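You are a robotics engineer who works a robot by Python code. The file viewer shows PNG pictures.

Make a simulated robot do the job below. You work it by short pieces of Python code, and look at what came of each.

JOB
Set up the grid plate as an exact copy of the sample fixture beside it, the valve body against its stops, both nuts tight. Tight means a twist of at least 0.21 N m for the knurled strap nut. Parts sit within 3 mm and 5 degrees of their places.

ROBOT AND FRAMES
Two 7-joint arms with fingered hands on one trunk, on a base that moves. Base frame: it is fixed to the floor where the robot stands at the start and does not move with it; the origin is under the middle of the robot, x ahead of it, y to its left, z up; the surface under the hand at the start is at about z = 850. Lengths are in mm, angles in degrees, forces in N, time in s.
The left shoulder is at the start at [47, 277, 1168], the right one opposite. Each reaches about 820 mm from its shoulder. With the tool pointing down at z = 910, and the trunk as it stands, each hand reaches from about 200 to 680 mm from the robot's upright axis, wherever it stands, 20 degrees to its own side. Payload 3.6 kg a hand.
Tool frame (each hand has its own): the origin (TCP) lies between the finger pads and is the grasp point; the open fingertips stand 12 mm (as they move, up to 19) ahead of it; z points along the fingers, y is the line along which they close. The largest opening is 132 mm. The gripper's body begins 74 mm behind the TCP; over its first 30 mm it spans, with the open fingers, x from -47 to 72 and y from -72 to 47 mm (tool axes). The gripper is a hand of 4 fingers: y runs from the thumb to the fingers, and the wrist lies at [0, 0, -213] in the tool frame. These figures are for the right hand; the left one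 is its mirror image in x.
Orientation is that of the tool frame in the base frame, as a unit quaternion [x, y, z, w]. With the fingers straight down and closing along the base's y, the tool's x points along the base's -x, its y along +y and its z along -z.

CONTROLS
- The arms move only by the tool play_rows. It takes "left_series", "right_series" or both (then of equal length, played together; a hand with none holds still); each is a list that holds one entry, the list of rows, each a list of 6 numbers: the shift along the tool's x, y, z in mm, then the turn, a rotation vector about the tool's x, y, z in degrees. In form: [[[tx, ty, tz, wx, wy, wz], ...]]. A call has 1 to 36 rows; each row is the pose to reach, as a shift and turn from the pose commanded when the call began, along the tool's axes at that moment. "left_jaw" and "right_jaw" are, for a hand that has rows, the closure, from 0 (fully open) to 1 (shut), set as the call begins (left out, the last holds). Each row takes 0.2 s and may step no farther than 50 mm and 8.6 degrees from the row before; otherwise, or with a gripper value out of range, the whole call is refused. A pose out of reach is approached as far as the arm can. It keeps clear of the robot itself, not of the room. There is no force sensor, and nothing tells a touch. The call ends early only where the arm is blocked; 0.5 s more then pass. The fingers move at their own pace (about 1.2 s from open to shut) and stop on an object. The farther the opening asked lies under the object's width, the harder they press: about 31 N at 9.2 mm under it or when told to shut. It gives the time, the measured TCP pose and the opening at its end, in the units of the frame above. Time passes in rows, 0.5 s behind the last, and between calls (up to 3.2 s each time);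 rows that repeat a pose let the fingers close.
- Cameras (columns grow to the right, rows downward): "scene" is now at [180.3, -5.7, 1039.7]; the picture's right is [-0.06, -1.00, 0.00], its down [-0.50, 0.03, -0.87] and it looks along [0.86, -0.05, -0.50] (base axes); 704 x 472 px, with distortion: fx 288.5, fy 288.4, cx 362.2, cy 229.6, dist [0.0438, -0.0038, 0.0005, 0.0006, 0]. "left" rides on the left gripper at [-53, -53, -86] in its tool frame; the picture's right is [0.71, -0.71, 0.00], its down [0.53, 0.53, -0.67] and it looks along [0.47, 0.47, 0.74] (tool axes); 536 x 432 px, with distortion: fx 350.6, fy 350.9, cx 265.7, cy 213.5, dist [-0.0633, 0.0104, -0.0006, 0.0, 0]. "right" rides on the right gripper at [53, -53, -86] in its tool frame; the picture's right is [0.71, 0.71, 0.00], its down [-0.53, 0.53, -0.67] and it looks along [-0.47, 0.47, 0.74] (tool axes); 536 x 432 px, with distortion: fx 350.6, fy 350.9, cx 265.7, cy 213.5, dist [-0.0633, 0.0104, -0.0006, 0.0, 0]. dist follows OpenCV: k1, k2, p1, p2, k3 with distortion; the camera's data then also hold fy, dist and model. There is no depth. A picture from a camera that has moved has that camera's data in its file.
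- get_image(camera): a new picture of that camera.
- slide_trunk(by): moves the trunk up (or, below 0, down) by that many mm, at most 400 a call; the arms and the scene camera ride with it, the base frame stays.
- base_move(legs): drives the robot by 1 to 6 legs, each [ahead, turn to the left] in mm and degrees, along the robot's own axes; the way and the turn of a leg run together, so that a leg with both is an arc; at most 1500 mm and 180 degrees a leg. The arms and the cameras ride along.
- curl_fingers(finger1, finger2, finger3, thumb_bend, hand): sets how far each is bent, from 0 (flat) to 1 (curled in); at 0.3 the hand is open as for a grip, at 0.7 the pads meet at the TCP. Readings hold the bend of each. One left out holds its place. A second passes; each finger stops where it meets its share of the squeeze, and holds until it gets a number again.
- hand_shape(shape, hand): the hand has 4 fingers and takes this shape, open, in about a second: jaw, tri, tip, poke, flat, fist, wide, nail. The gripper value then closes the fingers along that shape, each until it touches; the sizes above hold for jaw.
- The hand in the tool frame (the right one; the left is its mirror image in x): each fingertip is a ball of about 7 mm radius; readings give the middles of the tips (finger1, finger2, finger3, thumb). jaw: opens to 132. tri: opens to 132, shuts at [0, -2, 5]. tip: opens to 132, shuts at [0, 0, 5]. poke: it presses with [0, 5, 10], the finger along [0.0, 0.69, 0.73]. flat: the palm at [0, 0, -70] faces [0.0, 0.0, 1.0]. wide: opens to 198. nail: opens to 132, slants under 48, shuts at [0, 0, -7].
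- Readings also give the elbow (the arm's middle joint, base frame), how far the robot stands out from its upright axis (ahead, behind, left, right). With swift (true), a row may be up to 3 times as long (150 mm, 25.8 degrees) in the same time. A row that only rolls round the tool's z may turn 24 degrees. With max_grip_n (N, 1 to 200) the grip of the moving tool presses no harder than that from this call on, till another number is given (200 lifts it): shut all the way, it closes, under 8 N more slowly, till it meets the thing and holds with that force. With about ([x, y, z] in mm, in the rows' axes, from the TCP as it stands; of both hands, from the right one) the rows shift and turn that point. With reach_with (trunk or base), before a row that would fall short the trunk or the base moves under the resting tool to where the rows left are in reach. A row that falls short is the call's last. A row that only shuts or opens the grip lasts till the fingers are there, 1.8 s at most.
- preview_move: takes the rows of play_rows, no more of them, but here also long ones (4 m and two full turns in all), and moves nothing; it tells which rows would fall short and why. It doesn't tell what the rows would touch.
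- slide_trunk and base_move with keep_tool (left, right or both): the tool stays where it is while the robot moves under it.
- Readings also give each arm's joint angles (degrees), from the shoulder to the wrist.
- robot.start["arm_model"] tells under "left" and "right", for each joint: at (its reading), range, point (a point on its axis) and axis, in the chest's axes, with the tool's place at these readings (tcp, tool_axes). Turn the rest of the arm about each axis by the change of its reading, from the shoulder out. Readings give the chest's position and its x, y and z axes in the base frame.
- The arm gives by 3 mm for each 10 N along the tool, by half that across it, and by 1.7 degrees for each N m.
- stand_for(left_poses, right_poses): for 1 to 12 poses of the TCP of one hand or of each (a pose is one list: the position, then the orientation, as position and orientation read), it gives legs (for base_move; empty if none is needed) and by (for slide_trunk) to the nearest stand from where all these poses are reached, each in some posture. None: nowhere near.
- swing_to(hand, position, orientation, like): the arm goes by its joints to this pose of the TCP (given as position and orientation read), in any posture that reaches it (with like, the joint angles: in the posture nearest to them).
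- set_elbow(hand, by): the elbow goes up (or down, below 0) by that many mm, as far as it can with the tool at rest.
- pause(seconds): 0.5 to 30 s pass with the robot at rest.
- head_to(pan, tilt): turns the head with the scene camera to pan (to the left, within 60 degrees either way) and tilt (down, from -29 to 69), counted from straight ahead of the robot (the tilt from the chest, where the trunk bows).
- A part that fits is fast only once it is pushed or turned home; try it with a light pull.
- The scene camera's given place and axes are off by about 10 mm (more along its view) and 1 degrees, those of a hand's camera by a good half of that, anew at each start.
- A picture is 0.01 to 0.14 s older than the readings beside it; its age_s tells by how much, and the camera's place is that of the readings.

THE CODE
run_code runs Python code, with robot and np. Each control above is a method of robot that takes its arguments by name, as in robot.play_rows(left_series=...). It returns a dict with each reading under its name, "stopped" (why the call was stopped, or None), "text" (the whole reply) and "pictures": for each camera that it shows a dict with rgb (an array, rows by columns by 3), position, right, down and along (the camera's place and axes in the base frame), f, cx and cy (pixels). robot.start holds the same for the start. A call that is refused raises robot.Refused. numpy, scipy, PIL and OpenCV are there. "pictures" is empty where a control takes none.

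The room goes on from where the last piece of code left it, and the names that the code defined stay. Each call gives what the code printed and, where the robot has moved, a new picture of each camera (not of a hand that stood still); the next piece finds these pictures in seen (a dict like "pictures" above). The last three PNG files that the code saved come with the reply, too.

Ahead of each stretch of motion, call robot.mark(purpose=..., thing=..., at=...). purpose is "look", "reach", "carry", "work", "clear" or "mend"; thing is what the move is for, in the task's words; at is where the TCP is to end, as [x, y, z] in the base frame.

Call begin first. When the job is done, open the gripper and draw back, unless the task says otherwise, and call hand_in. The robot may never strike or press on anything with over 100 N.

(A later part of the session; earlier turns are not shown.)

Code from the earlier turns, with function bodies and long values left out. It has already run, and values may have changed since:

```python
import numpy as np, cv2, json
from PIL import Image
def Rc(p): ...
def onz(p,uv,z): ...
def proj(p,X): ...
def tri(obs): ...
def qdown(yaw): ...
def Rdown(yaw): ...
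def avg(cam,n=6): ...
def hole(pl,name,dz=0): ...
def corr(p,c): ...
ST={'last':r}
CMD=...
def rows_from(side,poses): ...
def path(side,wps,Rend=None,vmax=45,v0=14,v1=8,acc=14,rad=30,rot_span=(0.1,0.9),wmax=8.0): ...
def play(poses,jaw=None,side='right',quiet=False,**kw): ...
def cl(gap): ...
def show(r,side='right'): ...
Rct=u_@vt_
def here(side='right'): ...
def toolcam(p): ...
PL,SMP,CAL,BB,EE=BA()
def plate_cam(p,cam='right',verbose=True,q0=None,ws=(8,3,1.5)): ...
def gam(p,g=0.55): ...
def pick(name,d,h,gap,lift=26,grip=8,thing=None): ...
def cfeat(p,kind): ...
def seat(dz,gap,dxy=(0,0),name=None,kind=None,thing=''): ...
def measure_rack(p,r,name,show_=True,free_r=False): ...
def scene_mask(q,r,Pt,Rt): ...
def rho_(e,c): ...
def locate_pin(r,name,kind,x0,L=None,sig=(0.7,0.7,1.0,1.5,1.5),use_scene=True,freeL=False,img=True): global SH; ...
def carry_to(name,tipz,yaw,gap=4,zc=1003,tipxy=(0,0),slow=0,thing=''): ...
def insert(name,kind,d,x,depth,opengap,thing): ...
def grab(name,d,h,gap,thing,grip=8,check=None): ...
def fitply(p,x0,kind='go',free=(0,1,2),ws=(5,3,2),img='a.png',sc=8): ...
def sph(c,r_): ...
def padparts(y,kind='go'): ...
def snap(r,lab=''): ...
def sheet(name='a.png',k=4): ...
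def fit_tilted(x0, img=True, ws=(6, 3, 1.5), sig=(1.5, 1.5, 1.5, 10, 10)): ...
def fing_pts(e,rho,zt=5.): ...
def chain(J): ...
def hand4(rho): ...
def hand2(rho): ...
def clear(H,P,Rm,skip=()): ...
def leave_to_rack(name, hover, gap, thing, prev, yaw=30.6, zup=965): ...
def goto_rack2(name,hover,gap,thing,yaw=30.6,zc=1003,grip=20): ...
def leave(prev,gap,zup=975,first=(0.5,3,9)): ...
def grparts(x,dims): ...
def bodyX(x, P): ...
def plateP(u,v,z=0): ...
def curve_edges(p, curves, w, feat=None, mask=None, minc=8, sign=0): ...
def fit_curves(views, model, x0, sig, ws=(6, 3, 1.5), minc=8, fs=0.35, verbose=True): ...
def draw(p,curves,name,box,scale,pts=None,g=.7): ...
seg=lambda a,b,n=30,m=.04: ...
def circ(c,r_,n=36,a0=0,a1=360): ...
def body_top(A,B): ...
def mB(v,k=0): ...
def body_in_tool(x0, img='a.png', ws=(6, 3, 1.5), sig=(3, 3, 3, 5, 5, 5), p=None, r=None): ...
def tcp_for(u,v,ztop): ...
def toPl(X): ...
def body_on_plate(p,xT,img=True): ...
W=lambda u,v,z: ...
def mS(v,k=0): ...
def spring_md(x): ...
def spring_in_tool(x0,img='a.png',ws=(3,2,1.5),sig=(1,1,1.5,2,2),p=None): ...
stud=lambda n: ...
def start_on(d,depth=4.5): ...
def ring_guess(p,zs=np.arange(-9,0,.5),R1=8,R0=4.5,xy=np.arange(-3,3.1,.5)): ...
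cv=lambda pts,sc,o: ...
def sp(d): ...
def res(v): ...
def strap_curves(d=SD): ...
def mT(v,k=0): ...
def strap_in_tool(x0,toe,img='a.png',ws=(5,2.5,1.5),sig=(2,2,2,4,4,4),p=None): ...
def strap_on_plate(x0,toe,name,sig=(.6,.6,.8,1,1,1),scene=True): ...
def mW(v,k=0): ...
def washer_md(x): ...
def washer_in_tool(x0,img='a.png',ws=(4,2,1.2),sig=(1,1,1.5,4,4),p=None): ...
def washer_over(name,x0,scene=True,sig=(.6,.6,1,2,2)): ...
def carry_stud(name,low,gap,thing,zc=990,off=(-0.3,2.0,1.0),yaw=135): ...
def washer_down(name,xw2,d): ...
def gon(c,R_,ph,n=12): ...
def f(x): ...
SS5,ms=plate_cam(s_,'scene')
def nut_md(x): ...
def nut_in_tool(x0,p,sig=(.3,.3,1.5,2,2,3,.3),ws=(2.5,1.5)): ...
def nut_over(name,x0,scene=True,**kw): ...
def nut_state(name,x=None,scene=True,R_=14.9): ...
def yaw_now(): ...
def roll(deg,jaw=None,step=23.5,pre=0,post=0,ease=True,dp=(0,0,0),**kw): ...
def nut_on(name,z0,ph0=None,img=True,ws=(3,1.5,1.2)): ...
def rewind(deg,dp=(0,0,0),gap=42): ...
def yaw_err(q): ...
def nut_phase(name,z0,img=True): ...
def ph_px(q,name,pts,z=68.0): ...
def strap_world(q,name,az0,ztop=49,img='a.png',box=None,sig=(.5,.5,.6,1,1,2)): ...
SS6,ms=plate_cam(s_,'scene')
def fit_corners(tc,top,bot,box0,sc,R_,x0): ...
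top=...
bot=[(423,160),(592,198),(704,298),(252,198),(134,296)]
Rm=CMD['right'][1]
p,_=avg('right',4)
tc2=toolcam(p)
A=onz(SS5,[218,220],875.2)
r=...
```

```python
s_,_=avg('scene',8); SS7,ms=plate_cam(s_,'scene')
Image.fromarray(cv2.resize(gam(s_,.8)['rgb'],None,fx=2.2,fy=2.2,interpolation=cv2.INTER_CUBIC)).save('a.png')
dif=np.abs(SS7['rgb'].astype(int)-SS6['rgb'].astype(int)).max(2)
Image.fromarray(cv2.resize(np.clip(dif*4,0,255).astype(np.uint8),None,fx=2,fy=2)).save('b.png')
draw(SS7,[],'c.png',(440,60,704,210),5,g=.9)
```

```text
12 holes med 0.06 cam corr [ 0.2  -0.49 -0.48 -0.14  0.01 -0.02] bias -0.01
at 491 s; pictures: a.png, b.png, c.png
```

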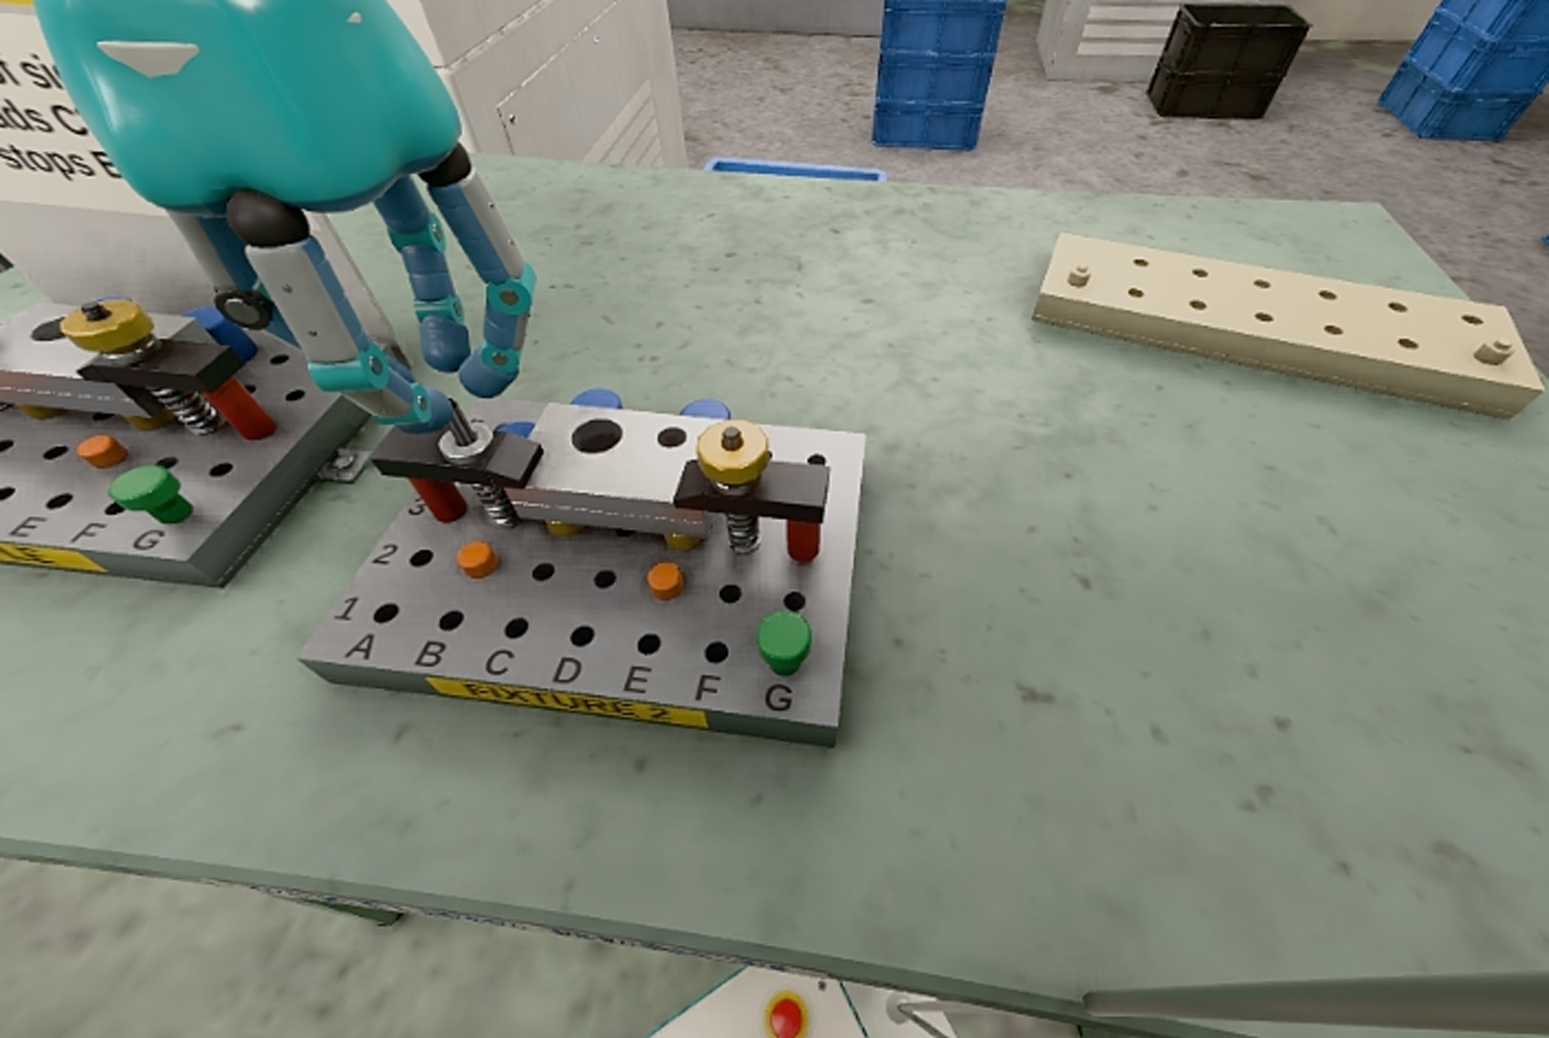

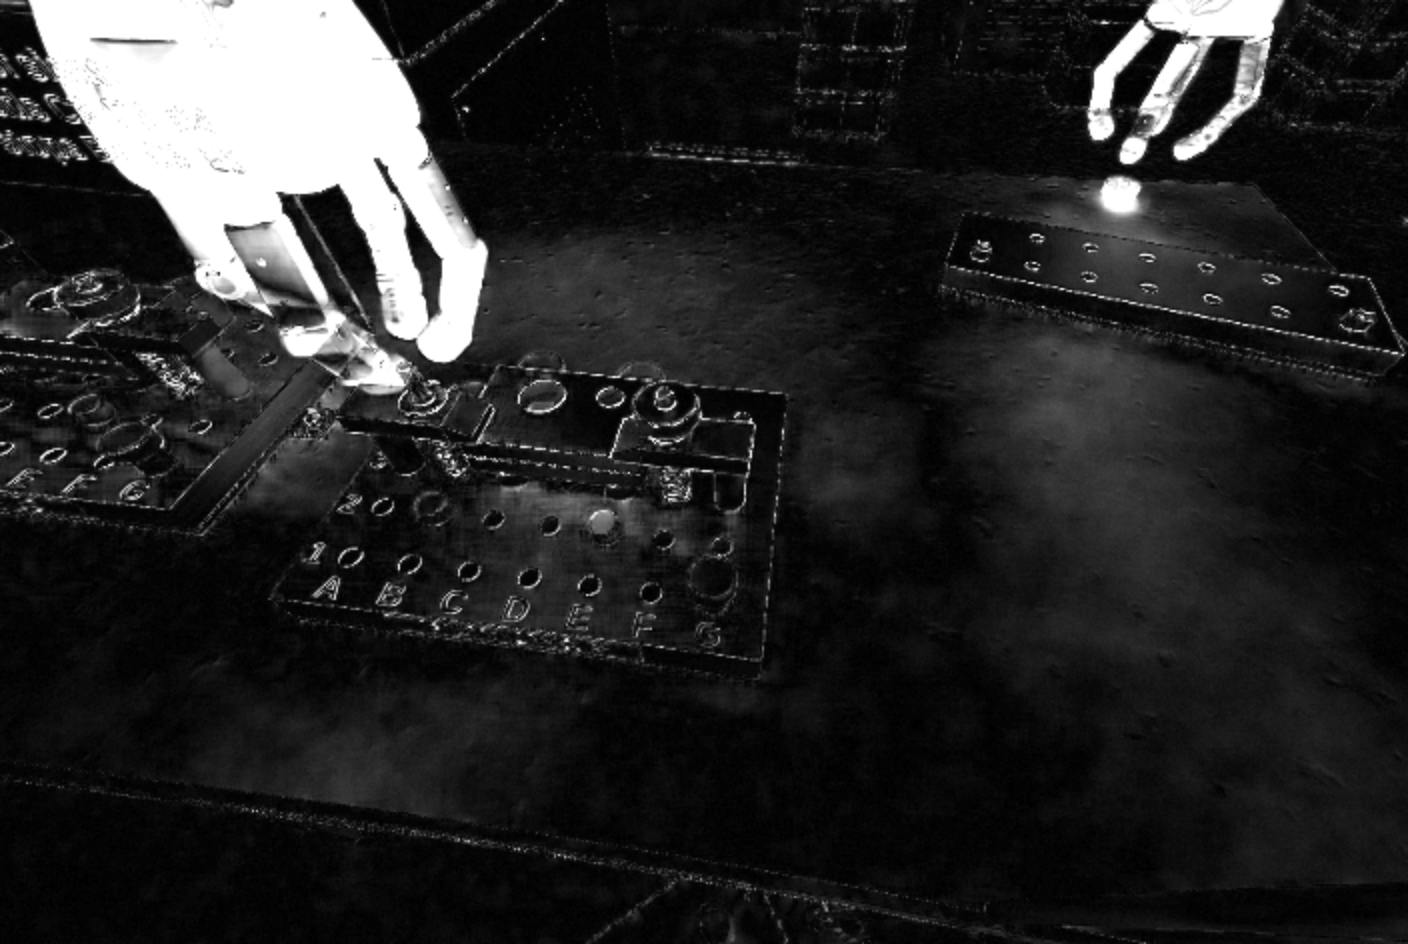

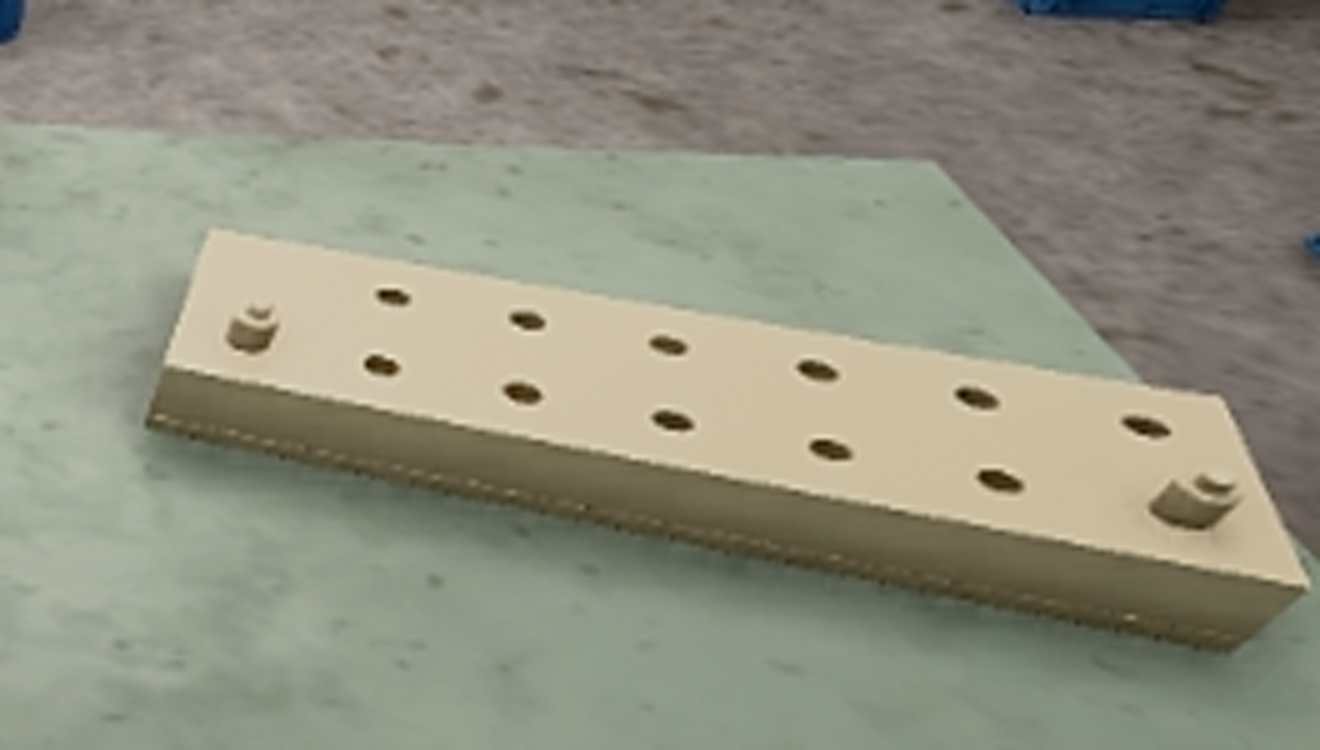

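```python
p,_=avg('right',4); Image.fromarray(cv2.resize(gam(p,.8)['rgb'],None,fx=2.4,fy=2.4,interpolation=cv2.INTER_CUBIC)).save('a.png')
pl,_=avg('left',4); Image.fromarray(cv2.resize(gam(pl,.8)['rgb'],None,fx=2.4,fy=2.4,interpolation=cv2.INTER_CUBIC)).save('b.png')
def topview(q,z=855,name='c.png',xr=(250,1050),yr=(-450,900),s=1.0):
    X,Y=np.meshgrid(np.arange(xr[1],xr[0],-1/s),np.arange(yr[1],yr[0],-1/s),indexing='ij'); P=np.c_[X.ravel(),Y.ravel(),np.full(X.size,z)]
    Xc=(P-q['position'])@Rc(q); ok=(Xc[:,2]>20)&(np.abs(Xc[:,:2]).max(1)<1.5*Xc[:,2]); U=np.full((len(P),2),-9.); U[ok]=proj(q,P[ok])
    im=cv2.remap(gam(q,.8)['rgb'],U[:,0].reshape(X.shape).astype(np.float32),U[:,1].reshape(X.shape).astype(np.float32),cv2.INTER_CUBIC).copy()
    for x in range(int(np.ceil(xr[0]/100)*100),xr[1],100): cv2.putText(im,str(x),(0,int((xr[1]-x)*s)),0,.45,(255,0,0)); 
    for y in range(int(np.ceil(yr[0]/100)*100),yr[1],100): cv2.putText(im,str(y),(int((yr[1]-y)*s),12),0,.45,(255,0,0))
    Image.fromarray(im).save(name)
topview(SS7)
print(ST['last']['text'])
```

```text
time: 490.5
left_position: [370.9, 554.5, 1260.5]
left_orientation: [-0.328, 0.945, -0.002, 0.001]
left_finger_gap: 132.0
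left_shape: jaw
left_bend: [0.3, 0.3, 0.3, 0.3]
left_fingertips: [[-73.3, -0.3, 4.9], [0.2, 72.6, 4.7], [72.2, -0.4, 4.8], [0.2, -73.4, 4.8]]
left_joint angles: [86.9, 56.4, -47.9, 94.8, -78.4, 115.1, -29.0]
left_elbow: [118.8, 628.2, 1345.6]
right_position: [488.2, 317.4, 968.0]
right_orientation: [0.991, 0.136, -0.003, 0.002]
right_finger_gap: 18.2
right_shape: jaw
right_bend: [0.65, 0.65, 0.65, 0.65]
right_fingertips: [[15.5, -0.2, 5.3], [-0.8, 14.5, 4.6], [-16.4, 0.5, 5.5], [-0.5, -15.5, 4.6]]
right_joint angles: [82.1, 24.7, -85.3, 94.8, 83.5, -77.2, -161.0]
right_elbow: [621.5, 71.6, 1249.2]
right joints allow a turn about the tool's z of: [350.0, -10.0]
trunk travel left (down, up): [-546.0, 130.0]
robot x, y, heading: [160.7, 90.2, 37.8]
stands out: [530.0, 260.0, 522.0, 364.0]
chest position: [162.5, 93.2, 1268.7]
chest axes: [[0.7875, 0.6163, -0.0054], [-0.6163, 0.7875, -0.0001], [0.0042, 0.0034, 1.0]]
head pan, tilt: [-30.0, 50.0]
at 491 s; pictures: a.png, b.png, c.png
```

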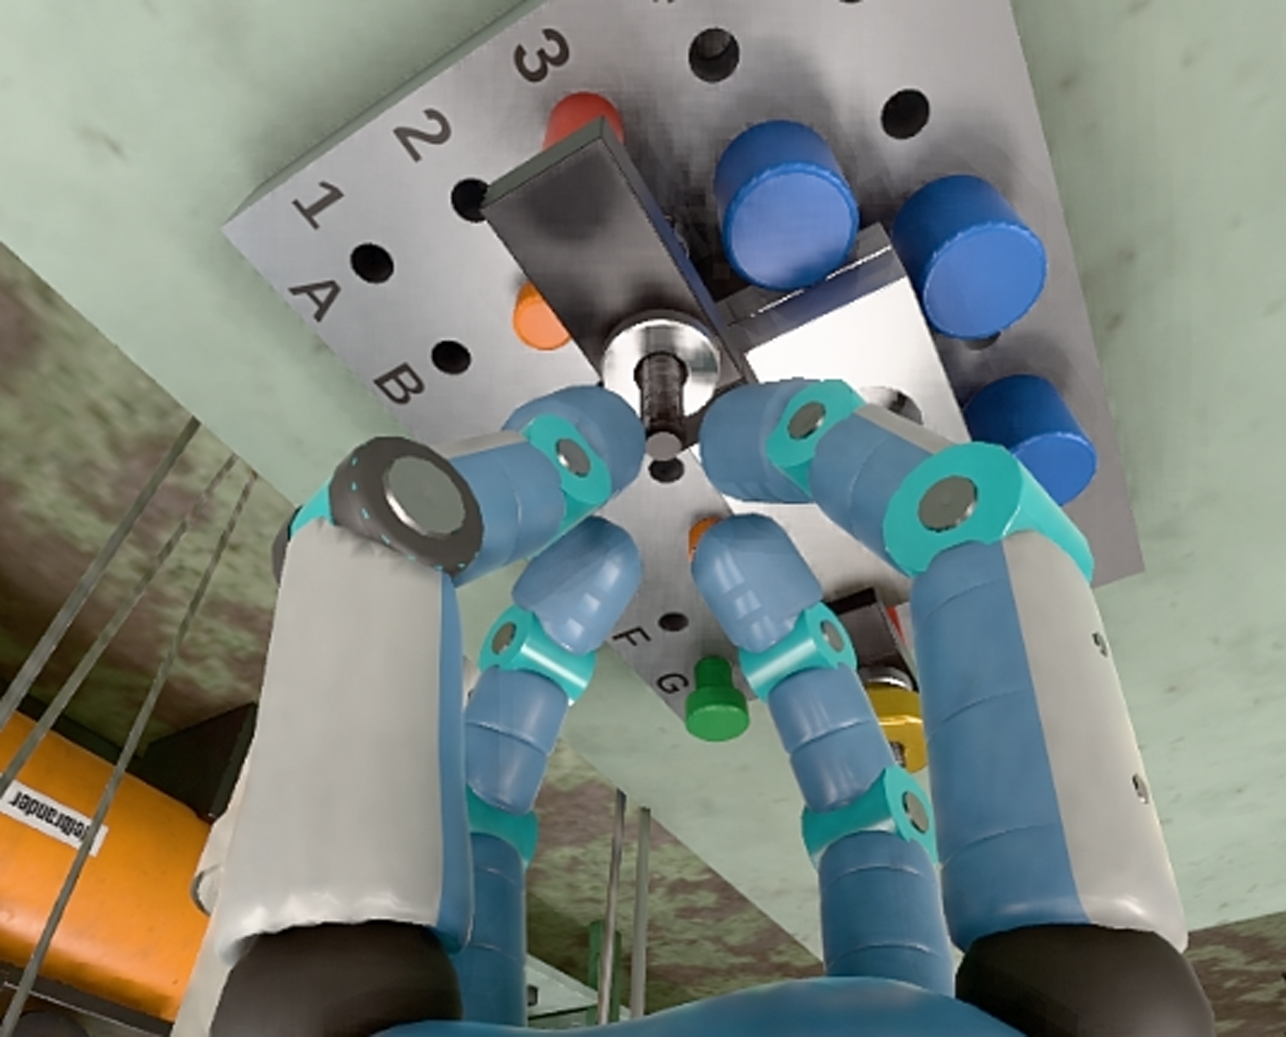

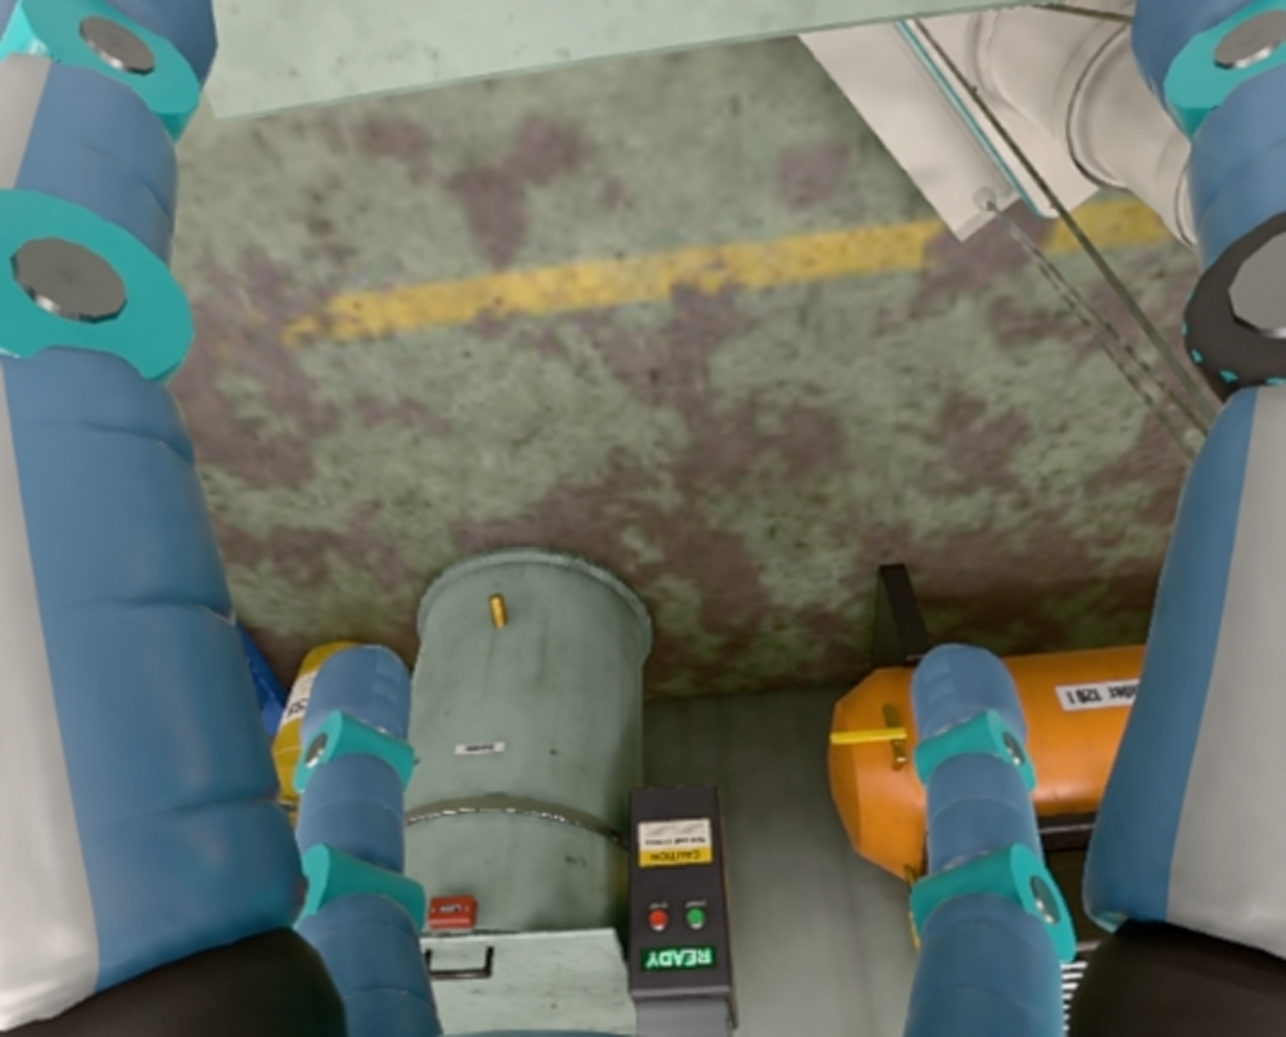

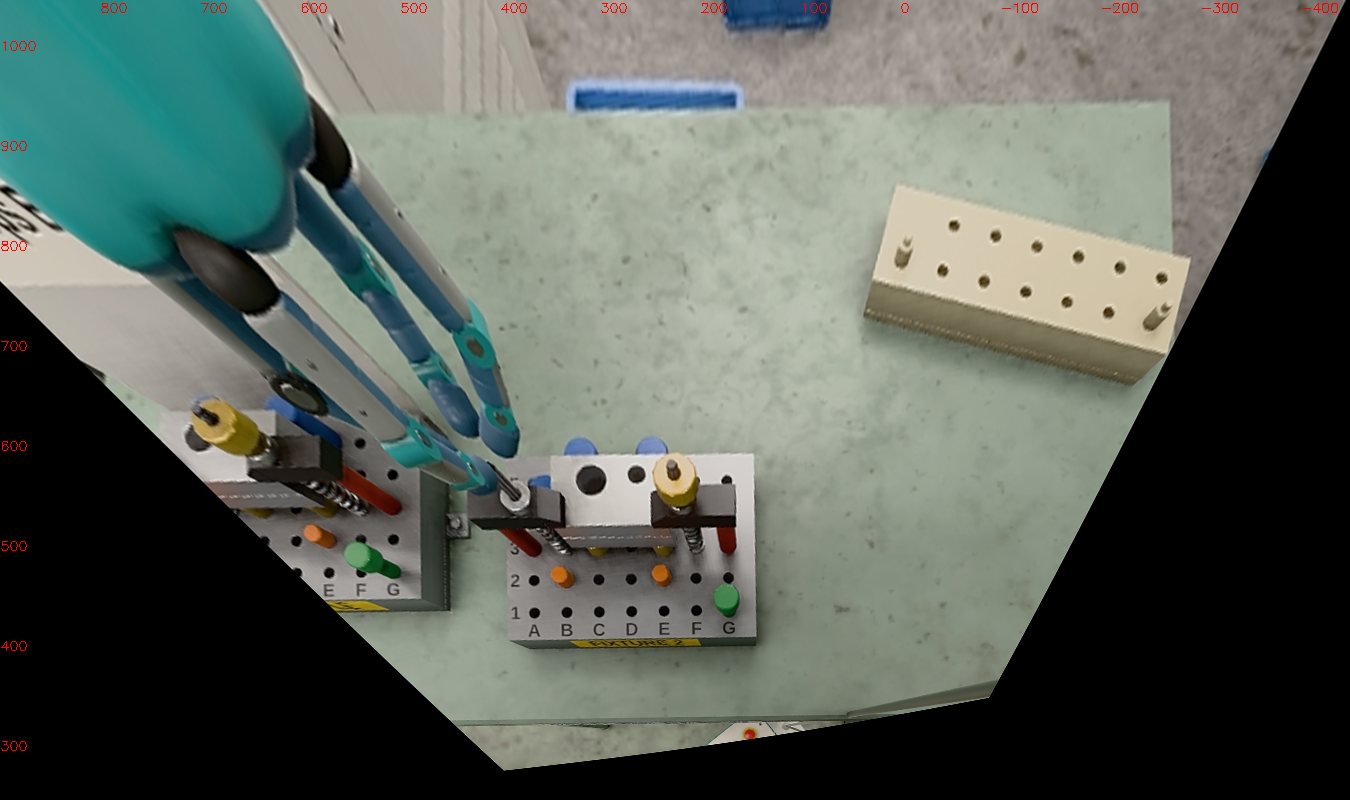

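```python
robot.mark(purpose="mend",thing="knurled strap nut",at=here().tolist())
r=robot.head_to(pan=-60,tilt=48); ST['last']=r
s_,_=avg('scene',6); SR=corr(s_,CAL['scene'])
Image.fromarray(cv2.resize(gam(s_,.8)['rgb'],None,fx=2.2,fy=2.2,interpolation=cv2.INTER_CUBIC)).save('a.png')
```

```text
at 492 s; pictures: scene, a.png
```

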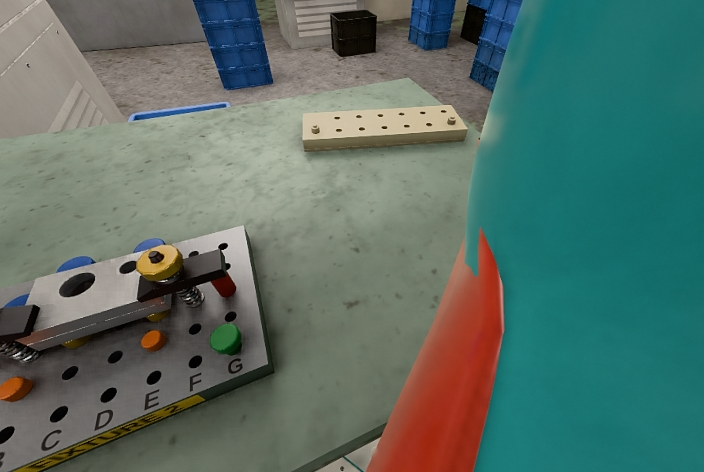

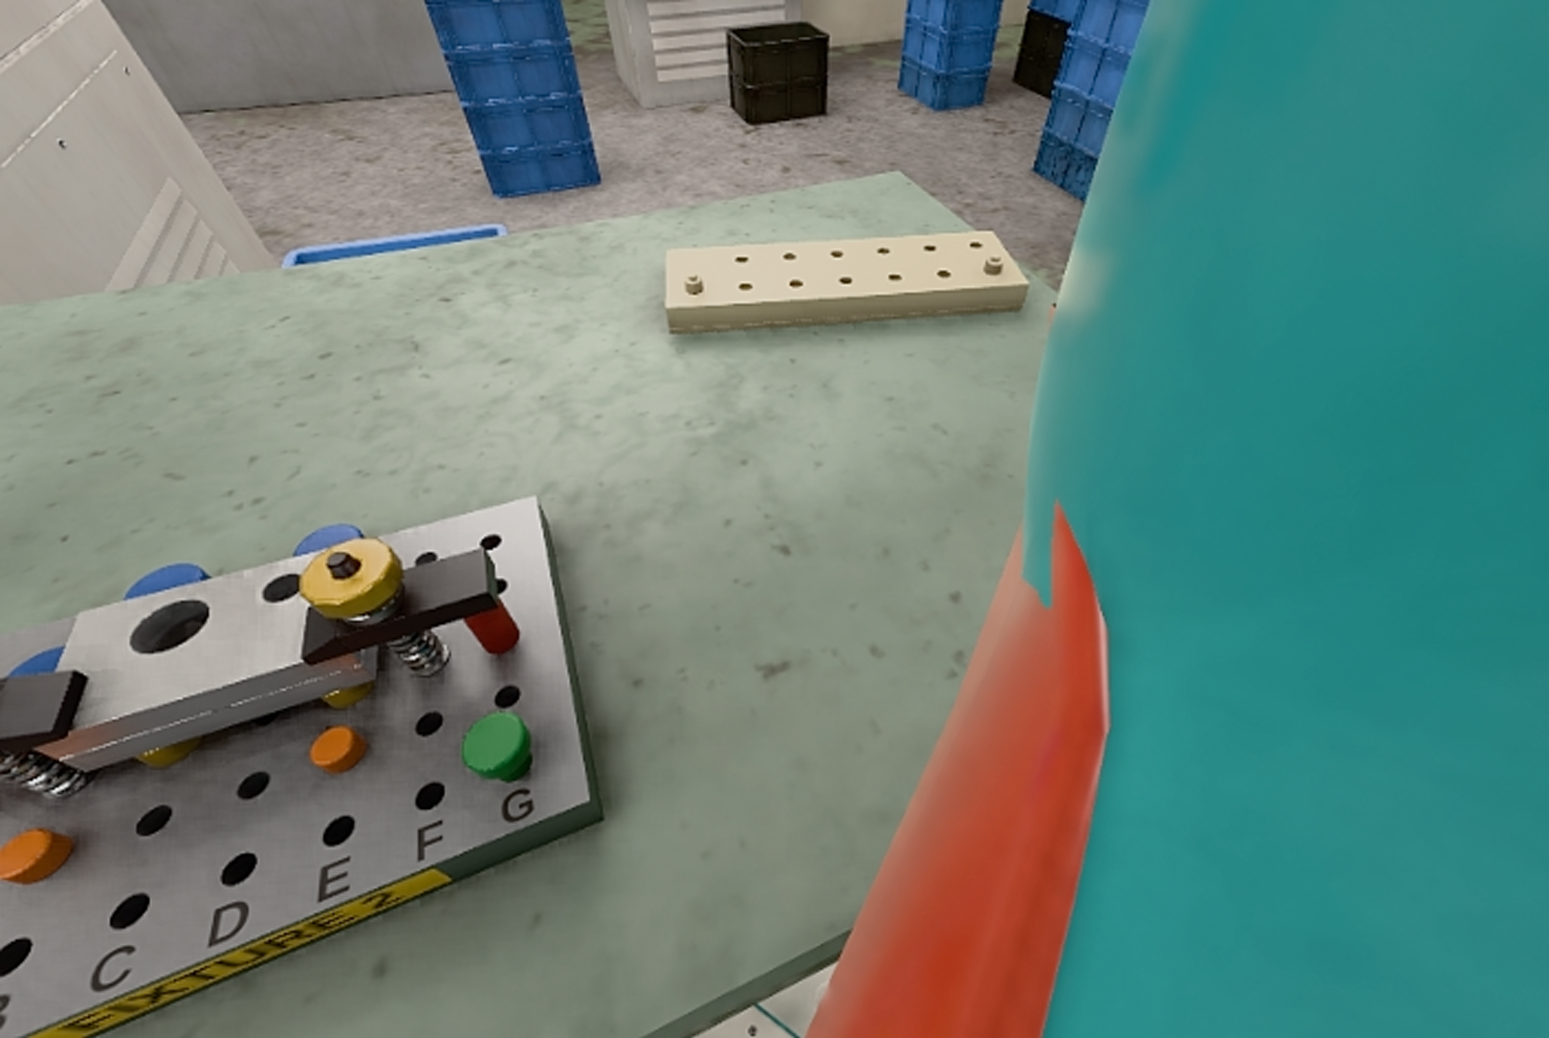

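```python
p=here(); Rf=Rdown(60); tgt=np.array([880.,-150,1080]); u=(tgt-p)[:2]; u/=np.linalg.norm(u)
ps=path('right',[[p[0],p[1],1005],np.r_[p[:2]+u*150,1070],tgt],Rf,rad=[18,60],rot_span=(.1,.9),v0=10,v1=8,acc=14,vmax=46)
pv=robot.preview_move(right_series=[rows_from('right',ps)]); print(pv['text'][:400]); print(len(ps))
if 'every row' in pv['text']:
    robot.mark(purpose="mend",thing="knurled strap nut",at=tgt.tolist()); r=play(ps,cl(110)); show(r)
    r=robot.head_to(pan=0,tilt=42); ST['last']=r
    s_,_=avg('scene',6); SL=corr(s_,CAL['scene'])
    Image.fromarray(cv2.resize(gam(s_,.8)['rgb'],None,fx=2.2,fy=2.2,interpolation=cv2.INTER_CUBIC)).save('a.png')
    p,_=avg('right',4); HS1=corr(p,CAL['right']); Image.fromarray(cv2.resize(gam(p,.8)['rgb'],None,fx=2.6,fy=2.6,interpolation=cv2.INTER_CUBIC)).save('b.png')
```

```text
every row is in reach
right fingertips at the last pose, as now bent (base frame): [[870.0, -163.0, 1075.0], [865.0, -143.0, 1075.0], [886.0, -136.0, 1075.0], [891.0, -158.0, 1075.0]]
22
t496.7 n22 stop=None pos[ 878.4 -148.4 1078.2] err[-1.6  1.6 -1.8] rot[ 0.16 -0.04  0.1 ] gap108.7
[[61.4, -0.3, 6.2], [-0.4, 60.2, 6.0], [-61.3, 0.4, 5.4], [-0.3, -61.6, 6.0]] [0.37, 0.37, 0.37, 0.37] [69.9, 94.0, -81.9, 74.1, 106.4, -78.7, -118.5]
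at 498 s; pictures: scene, right, a.png, b.png
```

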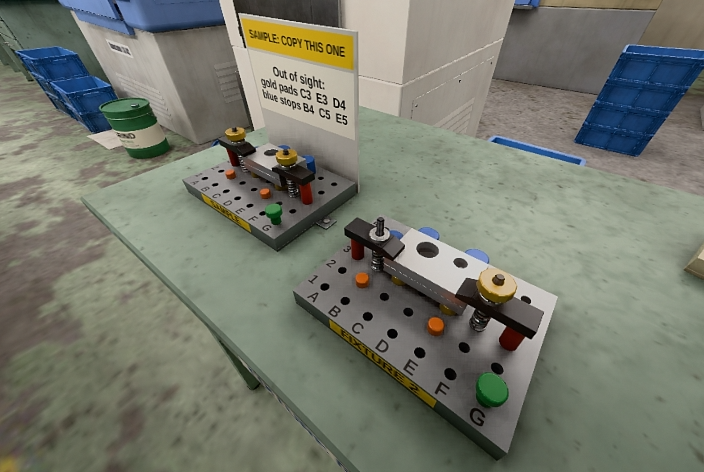

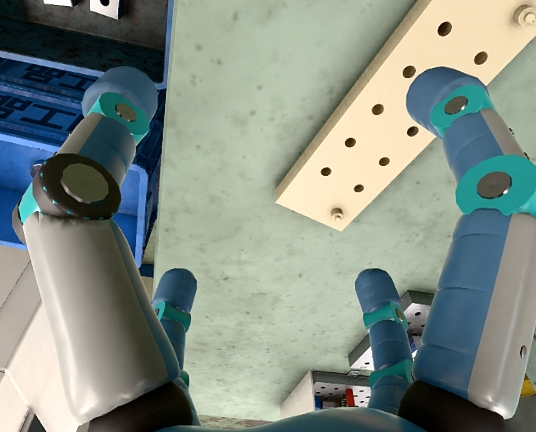

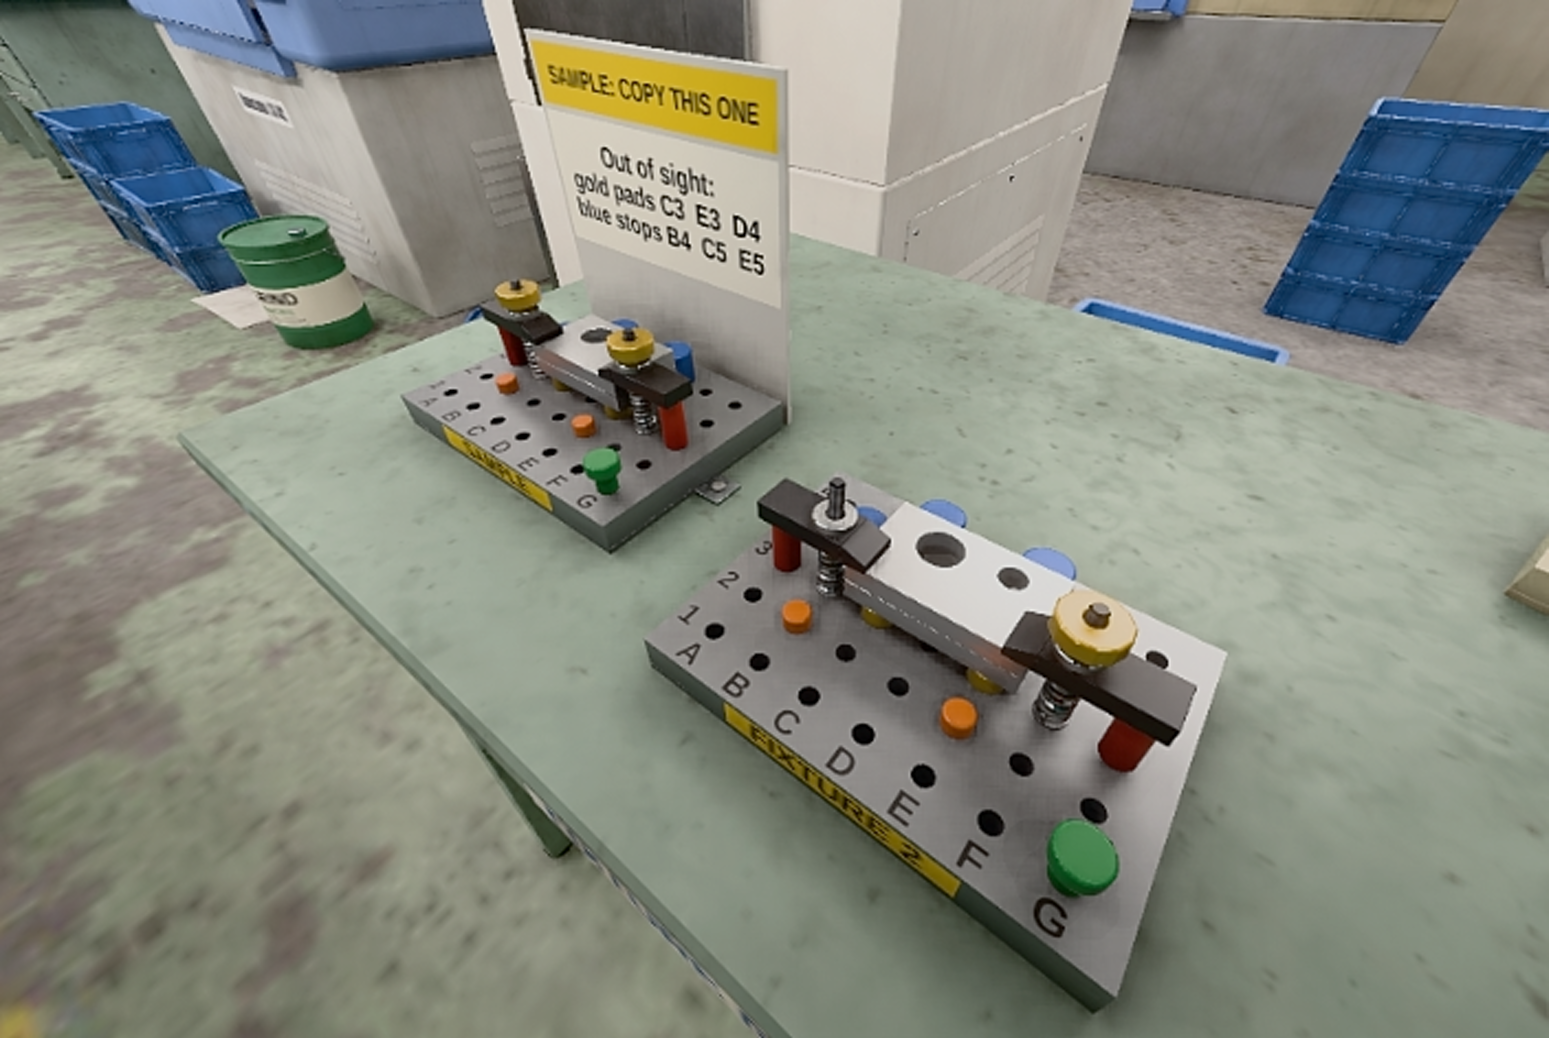

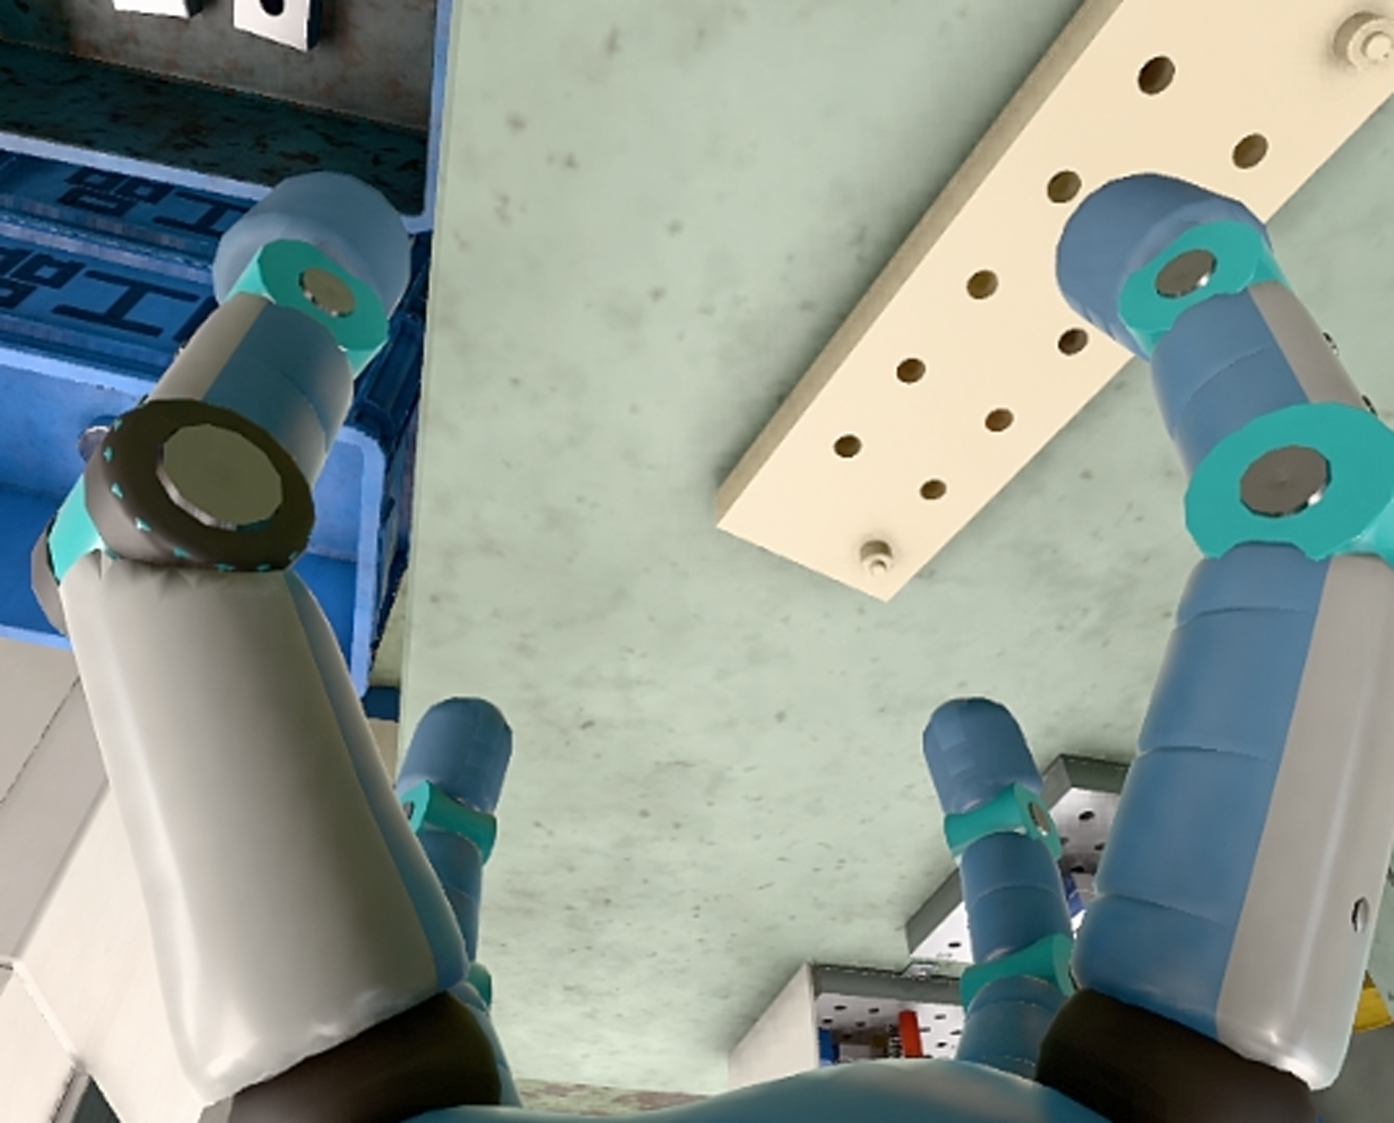

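```python
def cam_pose(C,along,up):
    a=np.array(along,float); a/=np.linalg.norm(a); d=-np.array(up,float); d-=a*(d@a); d/=np.linalg.norm(d); r_=np.cross(d,a)
    Rt=np.c_[r_,d,a]@Rct.T; return np.array(C,float)-Rt@np.array([53.,-53,-86]),Rt
def look(C,along,up,via=(),jaw=0.0,name='a.png',purpose='mend'):
    P,Rt=cam_pose(C,along,up); ps=path('right',list(via)+[P],Rt,rot_span=(0.02,.98),v0=10,v1=8,acc=14,vmax=46)
    pv=robot.preview_move(right_series=[rows_from('right',ps)])
    if 'every row' not in pv['text']: print(pv['text']); return None
    robot.mark(purpose=purpose,thing="knurled strap nut",at=P.tolist()); r=play(ps,jaw); show(r)
    p,_=avg('right',5); Image.fromarray(cv2.resize(gam(p,.7)['rgb'],None,fx=2.6,fy=2.6,interpolation=cv2.INTER_CUBIC)).save(name)
    return corr(p,CAL['right'])
HS2=look([990,-190,1230],[0,0,-1],[.6,-.8,0])
```

```text
t500.2 n7 stop=None pos[ 988.9 -190.6 1115.8] err[-1.98  0.57 -0.13] rot[0.14 0.04 0.26] gap132.0
[[71.0, 0.1, 5.3], [-0.3, 72.9, 4.9], [-72.6, -0.5, 5.2], [0.7, -73.2, 6.0]] [0.3, 0.3, 0.3, 0.3] [77.7, 81.5, -90.9, 64.7, 65.2, -78.8, -128.2]
at 500 s; pictures: scene, right, a.png
```

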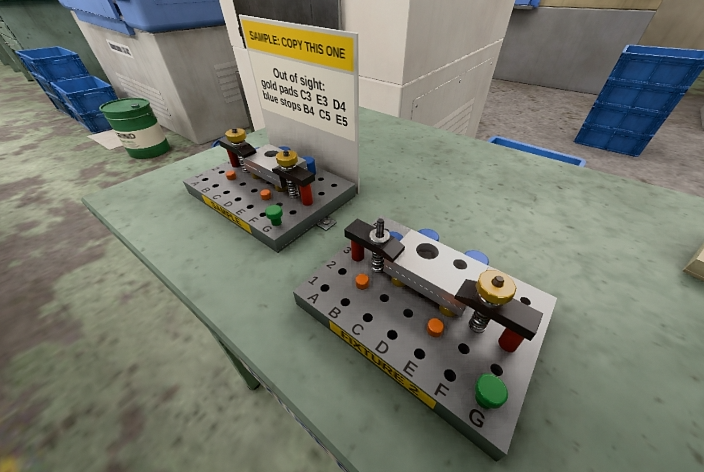

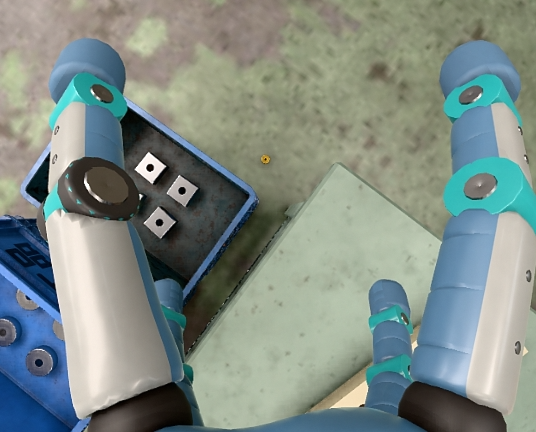

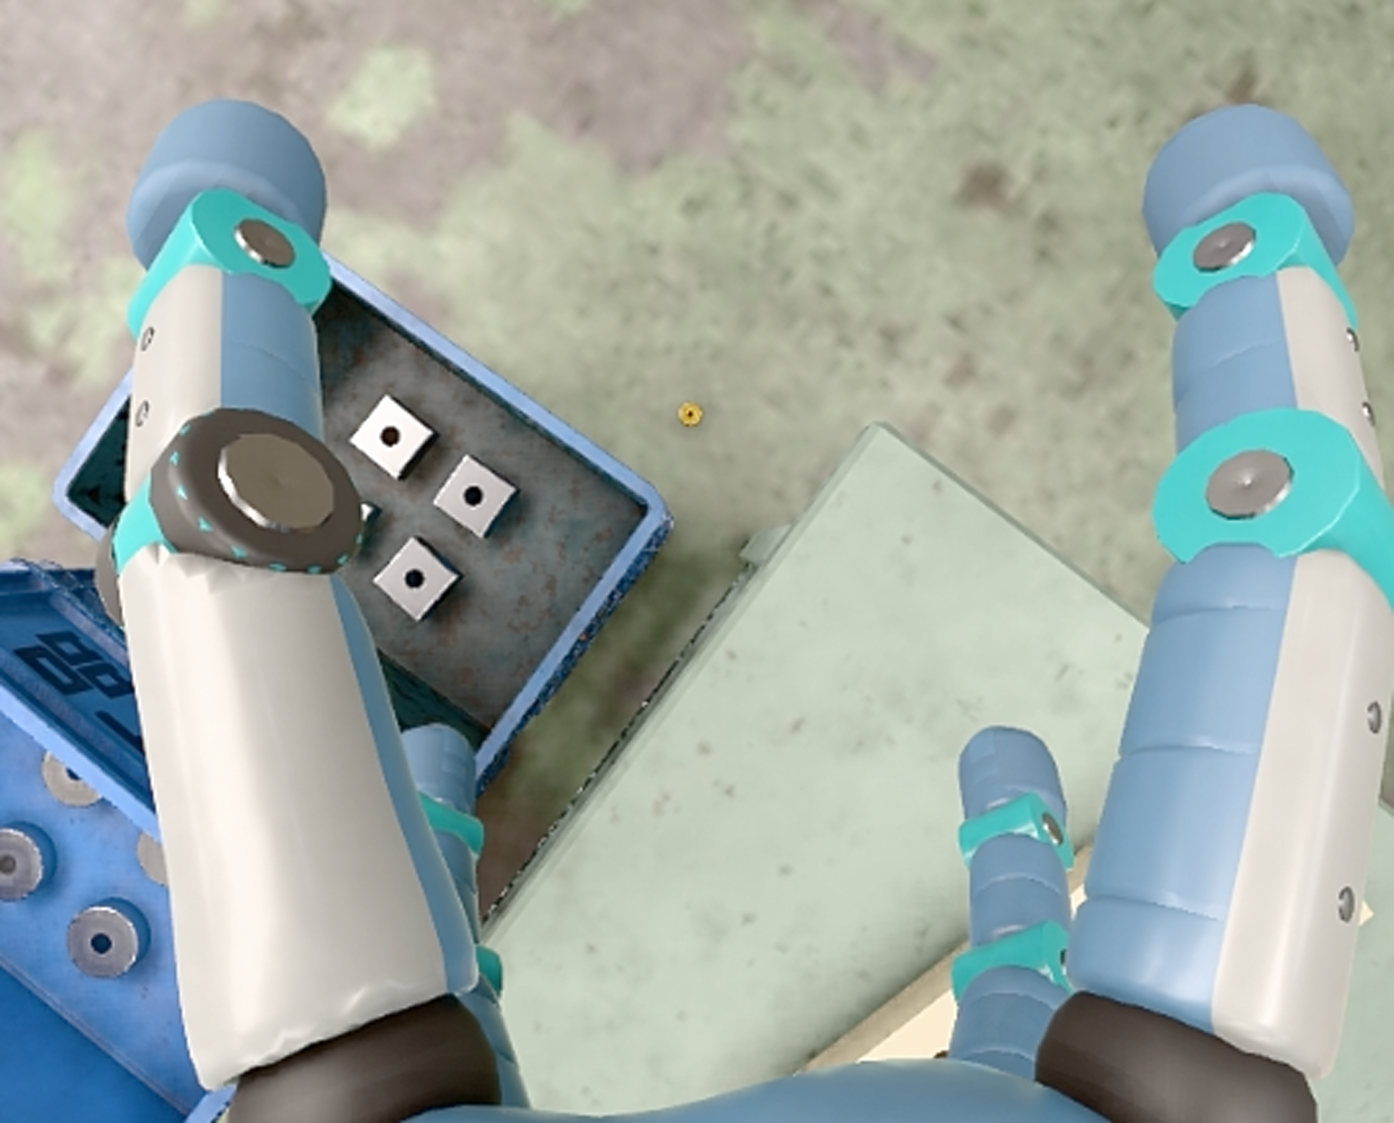

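```python
draw(HS2,[],'a.png',(250,144,281,175),24,g=1)
NF=onz(HS2,[265.3,159.0],12); print('nut',NF, HS2['position'])
print('bench corner',onz(HS2,[337,163],851),'edge',onz(HS2,[186,359],851),onz(HS2,[440,240],851))
for z in (300,450,600): print(z,[onz(HS2,u,z).round(0) for u in [(258,197),(128,99),(22,190),(184,300)]])
for yaw in (0,90,180,270):
    qd=[float(a) for a in qdown(yaw)]
    try:
        r=robot.stand_for(right_poses=[[float(NF[0]),float(NF[1]),15.]+qd,[float(NF[0]),float(NF[1]),120.]+qd]); print(yaw,r['text'])
    except Exception as e: print(yaw,e)
print(robot.start['text'])
```

```text
nut [1099.98 -336.67   12.  ] [ 995.45 -189.04 1241.65]
bench corner [ 962.33 -281.23  851.  ] edge [963.27  -2.22 851.  ] [ 815.69 -284.24  851.  ]
300 [array([1029., -209.,  300.]), array([1471., -206.,  300.]), array([1559.,  170.,  300.]), array([1020.,  134.,  300.])]
450 [array([1024., -206.,  450.]), array([1396., -204.,  450.]), array([1469.,  113.,  450.]), array([1016.,   82.,  450.])]
600 [array([1018., -203.,  600.]), array([1320., -201.,  600.]), array([1379.,   55.,  600.]), array([1012.,   31.,  600.])]
0 legs: [[0.0, -85.2], [903.1, 0.0], [0.0, 145.2]]
by: -500.0
90 legs: [[0.0, -85.2], [903.1, 0.0], [0.0, 145.2]]
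by: -500.0
180 legs: [[0.0, -85.2], [903.1, 0.0], [0.0, 145.2]]
by: -500.0
270 legs: [[0.0, -85.2], [903.1, 0.0], [0.0, 145.2]]
by: -500.0
time: 0.0
left_position: [448.6, 228.6, 1147.8]
left_orientation: [0.0, 1.0, 0.0, -0.001]
left_finger_gap: 132.0
left_shape: jaw
left_bend: [0.3, 0.3, 0.3, 0.3]
left_fingertips: [[-73.3, -0.3, 4.9], [0.2, 72.6, 4.7], [72.2, -0.4, 4.8], [0.2, -73.4, 4.8]]
left_joint angles: [91.1, 57.2, -50.5, 95.1, -76.1, 114.2, -27.8]
left_elbow: [300.7, 443.4, 1236.0]
right_position: [334.9, -116.6, 1110.0]
right_orientation: [0.0, 1.0, 0.0, 0.0]
right_finger_gap: 131.9
right_shape: jaw
right_bend: [0.3, 0.3, 0.3, 0.3]
right_fingertips: [[72.0, -0.2, 6.0], [-0.3, 72.4, 4.5], [-72.2, 0.5, 5.1], [0.2, -73.0, 4.5]]
right_joint angles: [90.7, 43.8, -47.6, 116.7, 108.9, -110.1, 6.4]
right_elbow: [340.9, -384.3, 1217.3]
trunk travel left (down, up): [-425.0, 251.0]
robot x, y, heading: [0.2, 2.5, 0.0]
stands out: [530.0, 250.0, 518.0, 453.0]
chest position: [7.3, 1.3, 1147.8]
chest axes: [[0.9996, 0.0, -0.0295], [0.0, 1.0, 0.0], [0.0295, 0.0, 0.9996]]
head pan, tilt: [-3.2, 29.9]
at 500 s; pictures: scene, a.png
```

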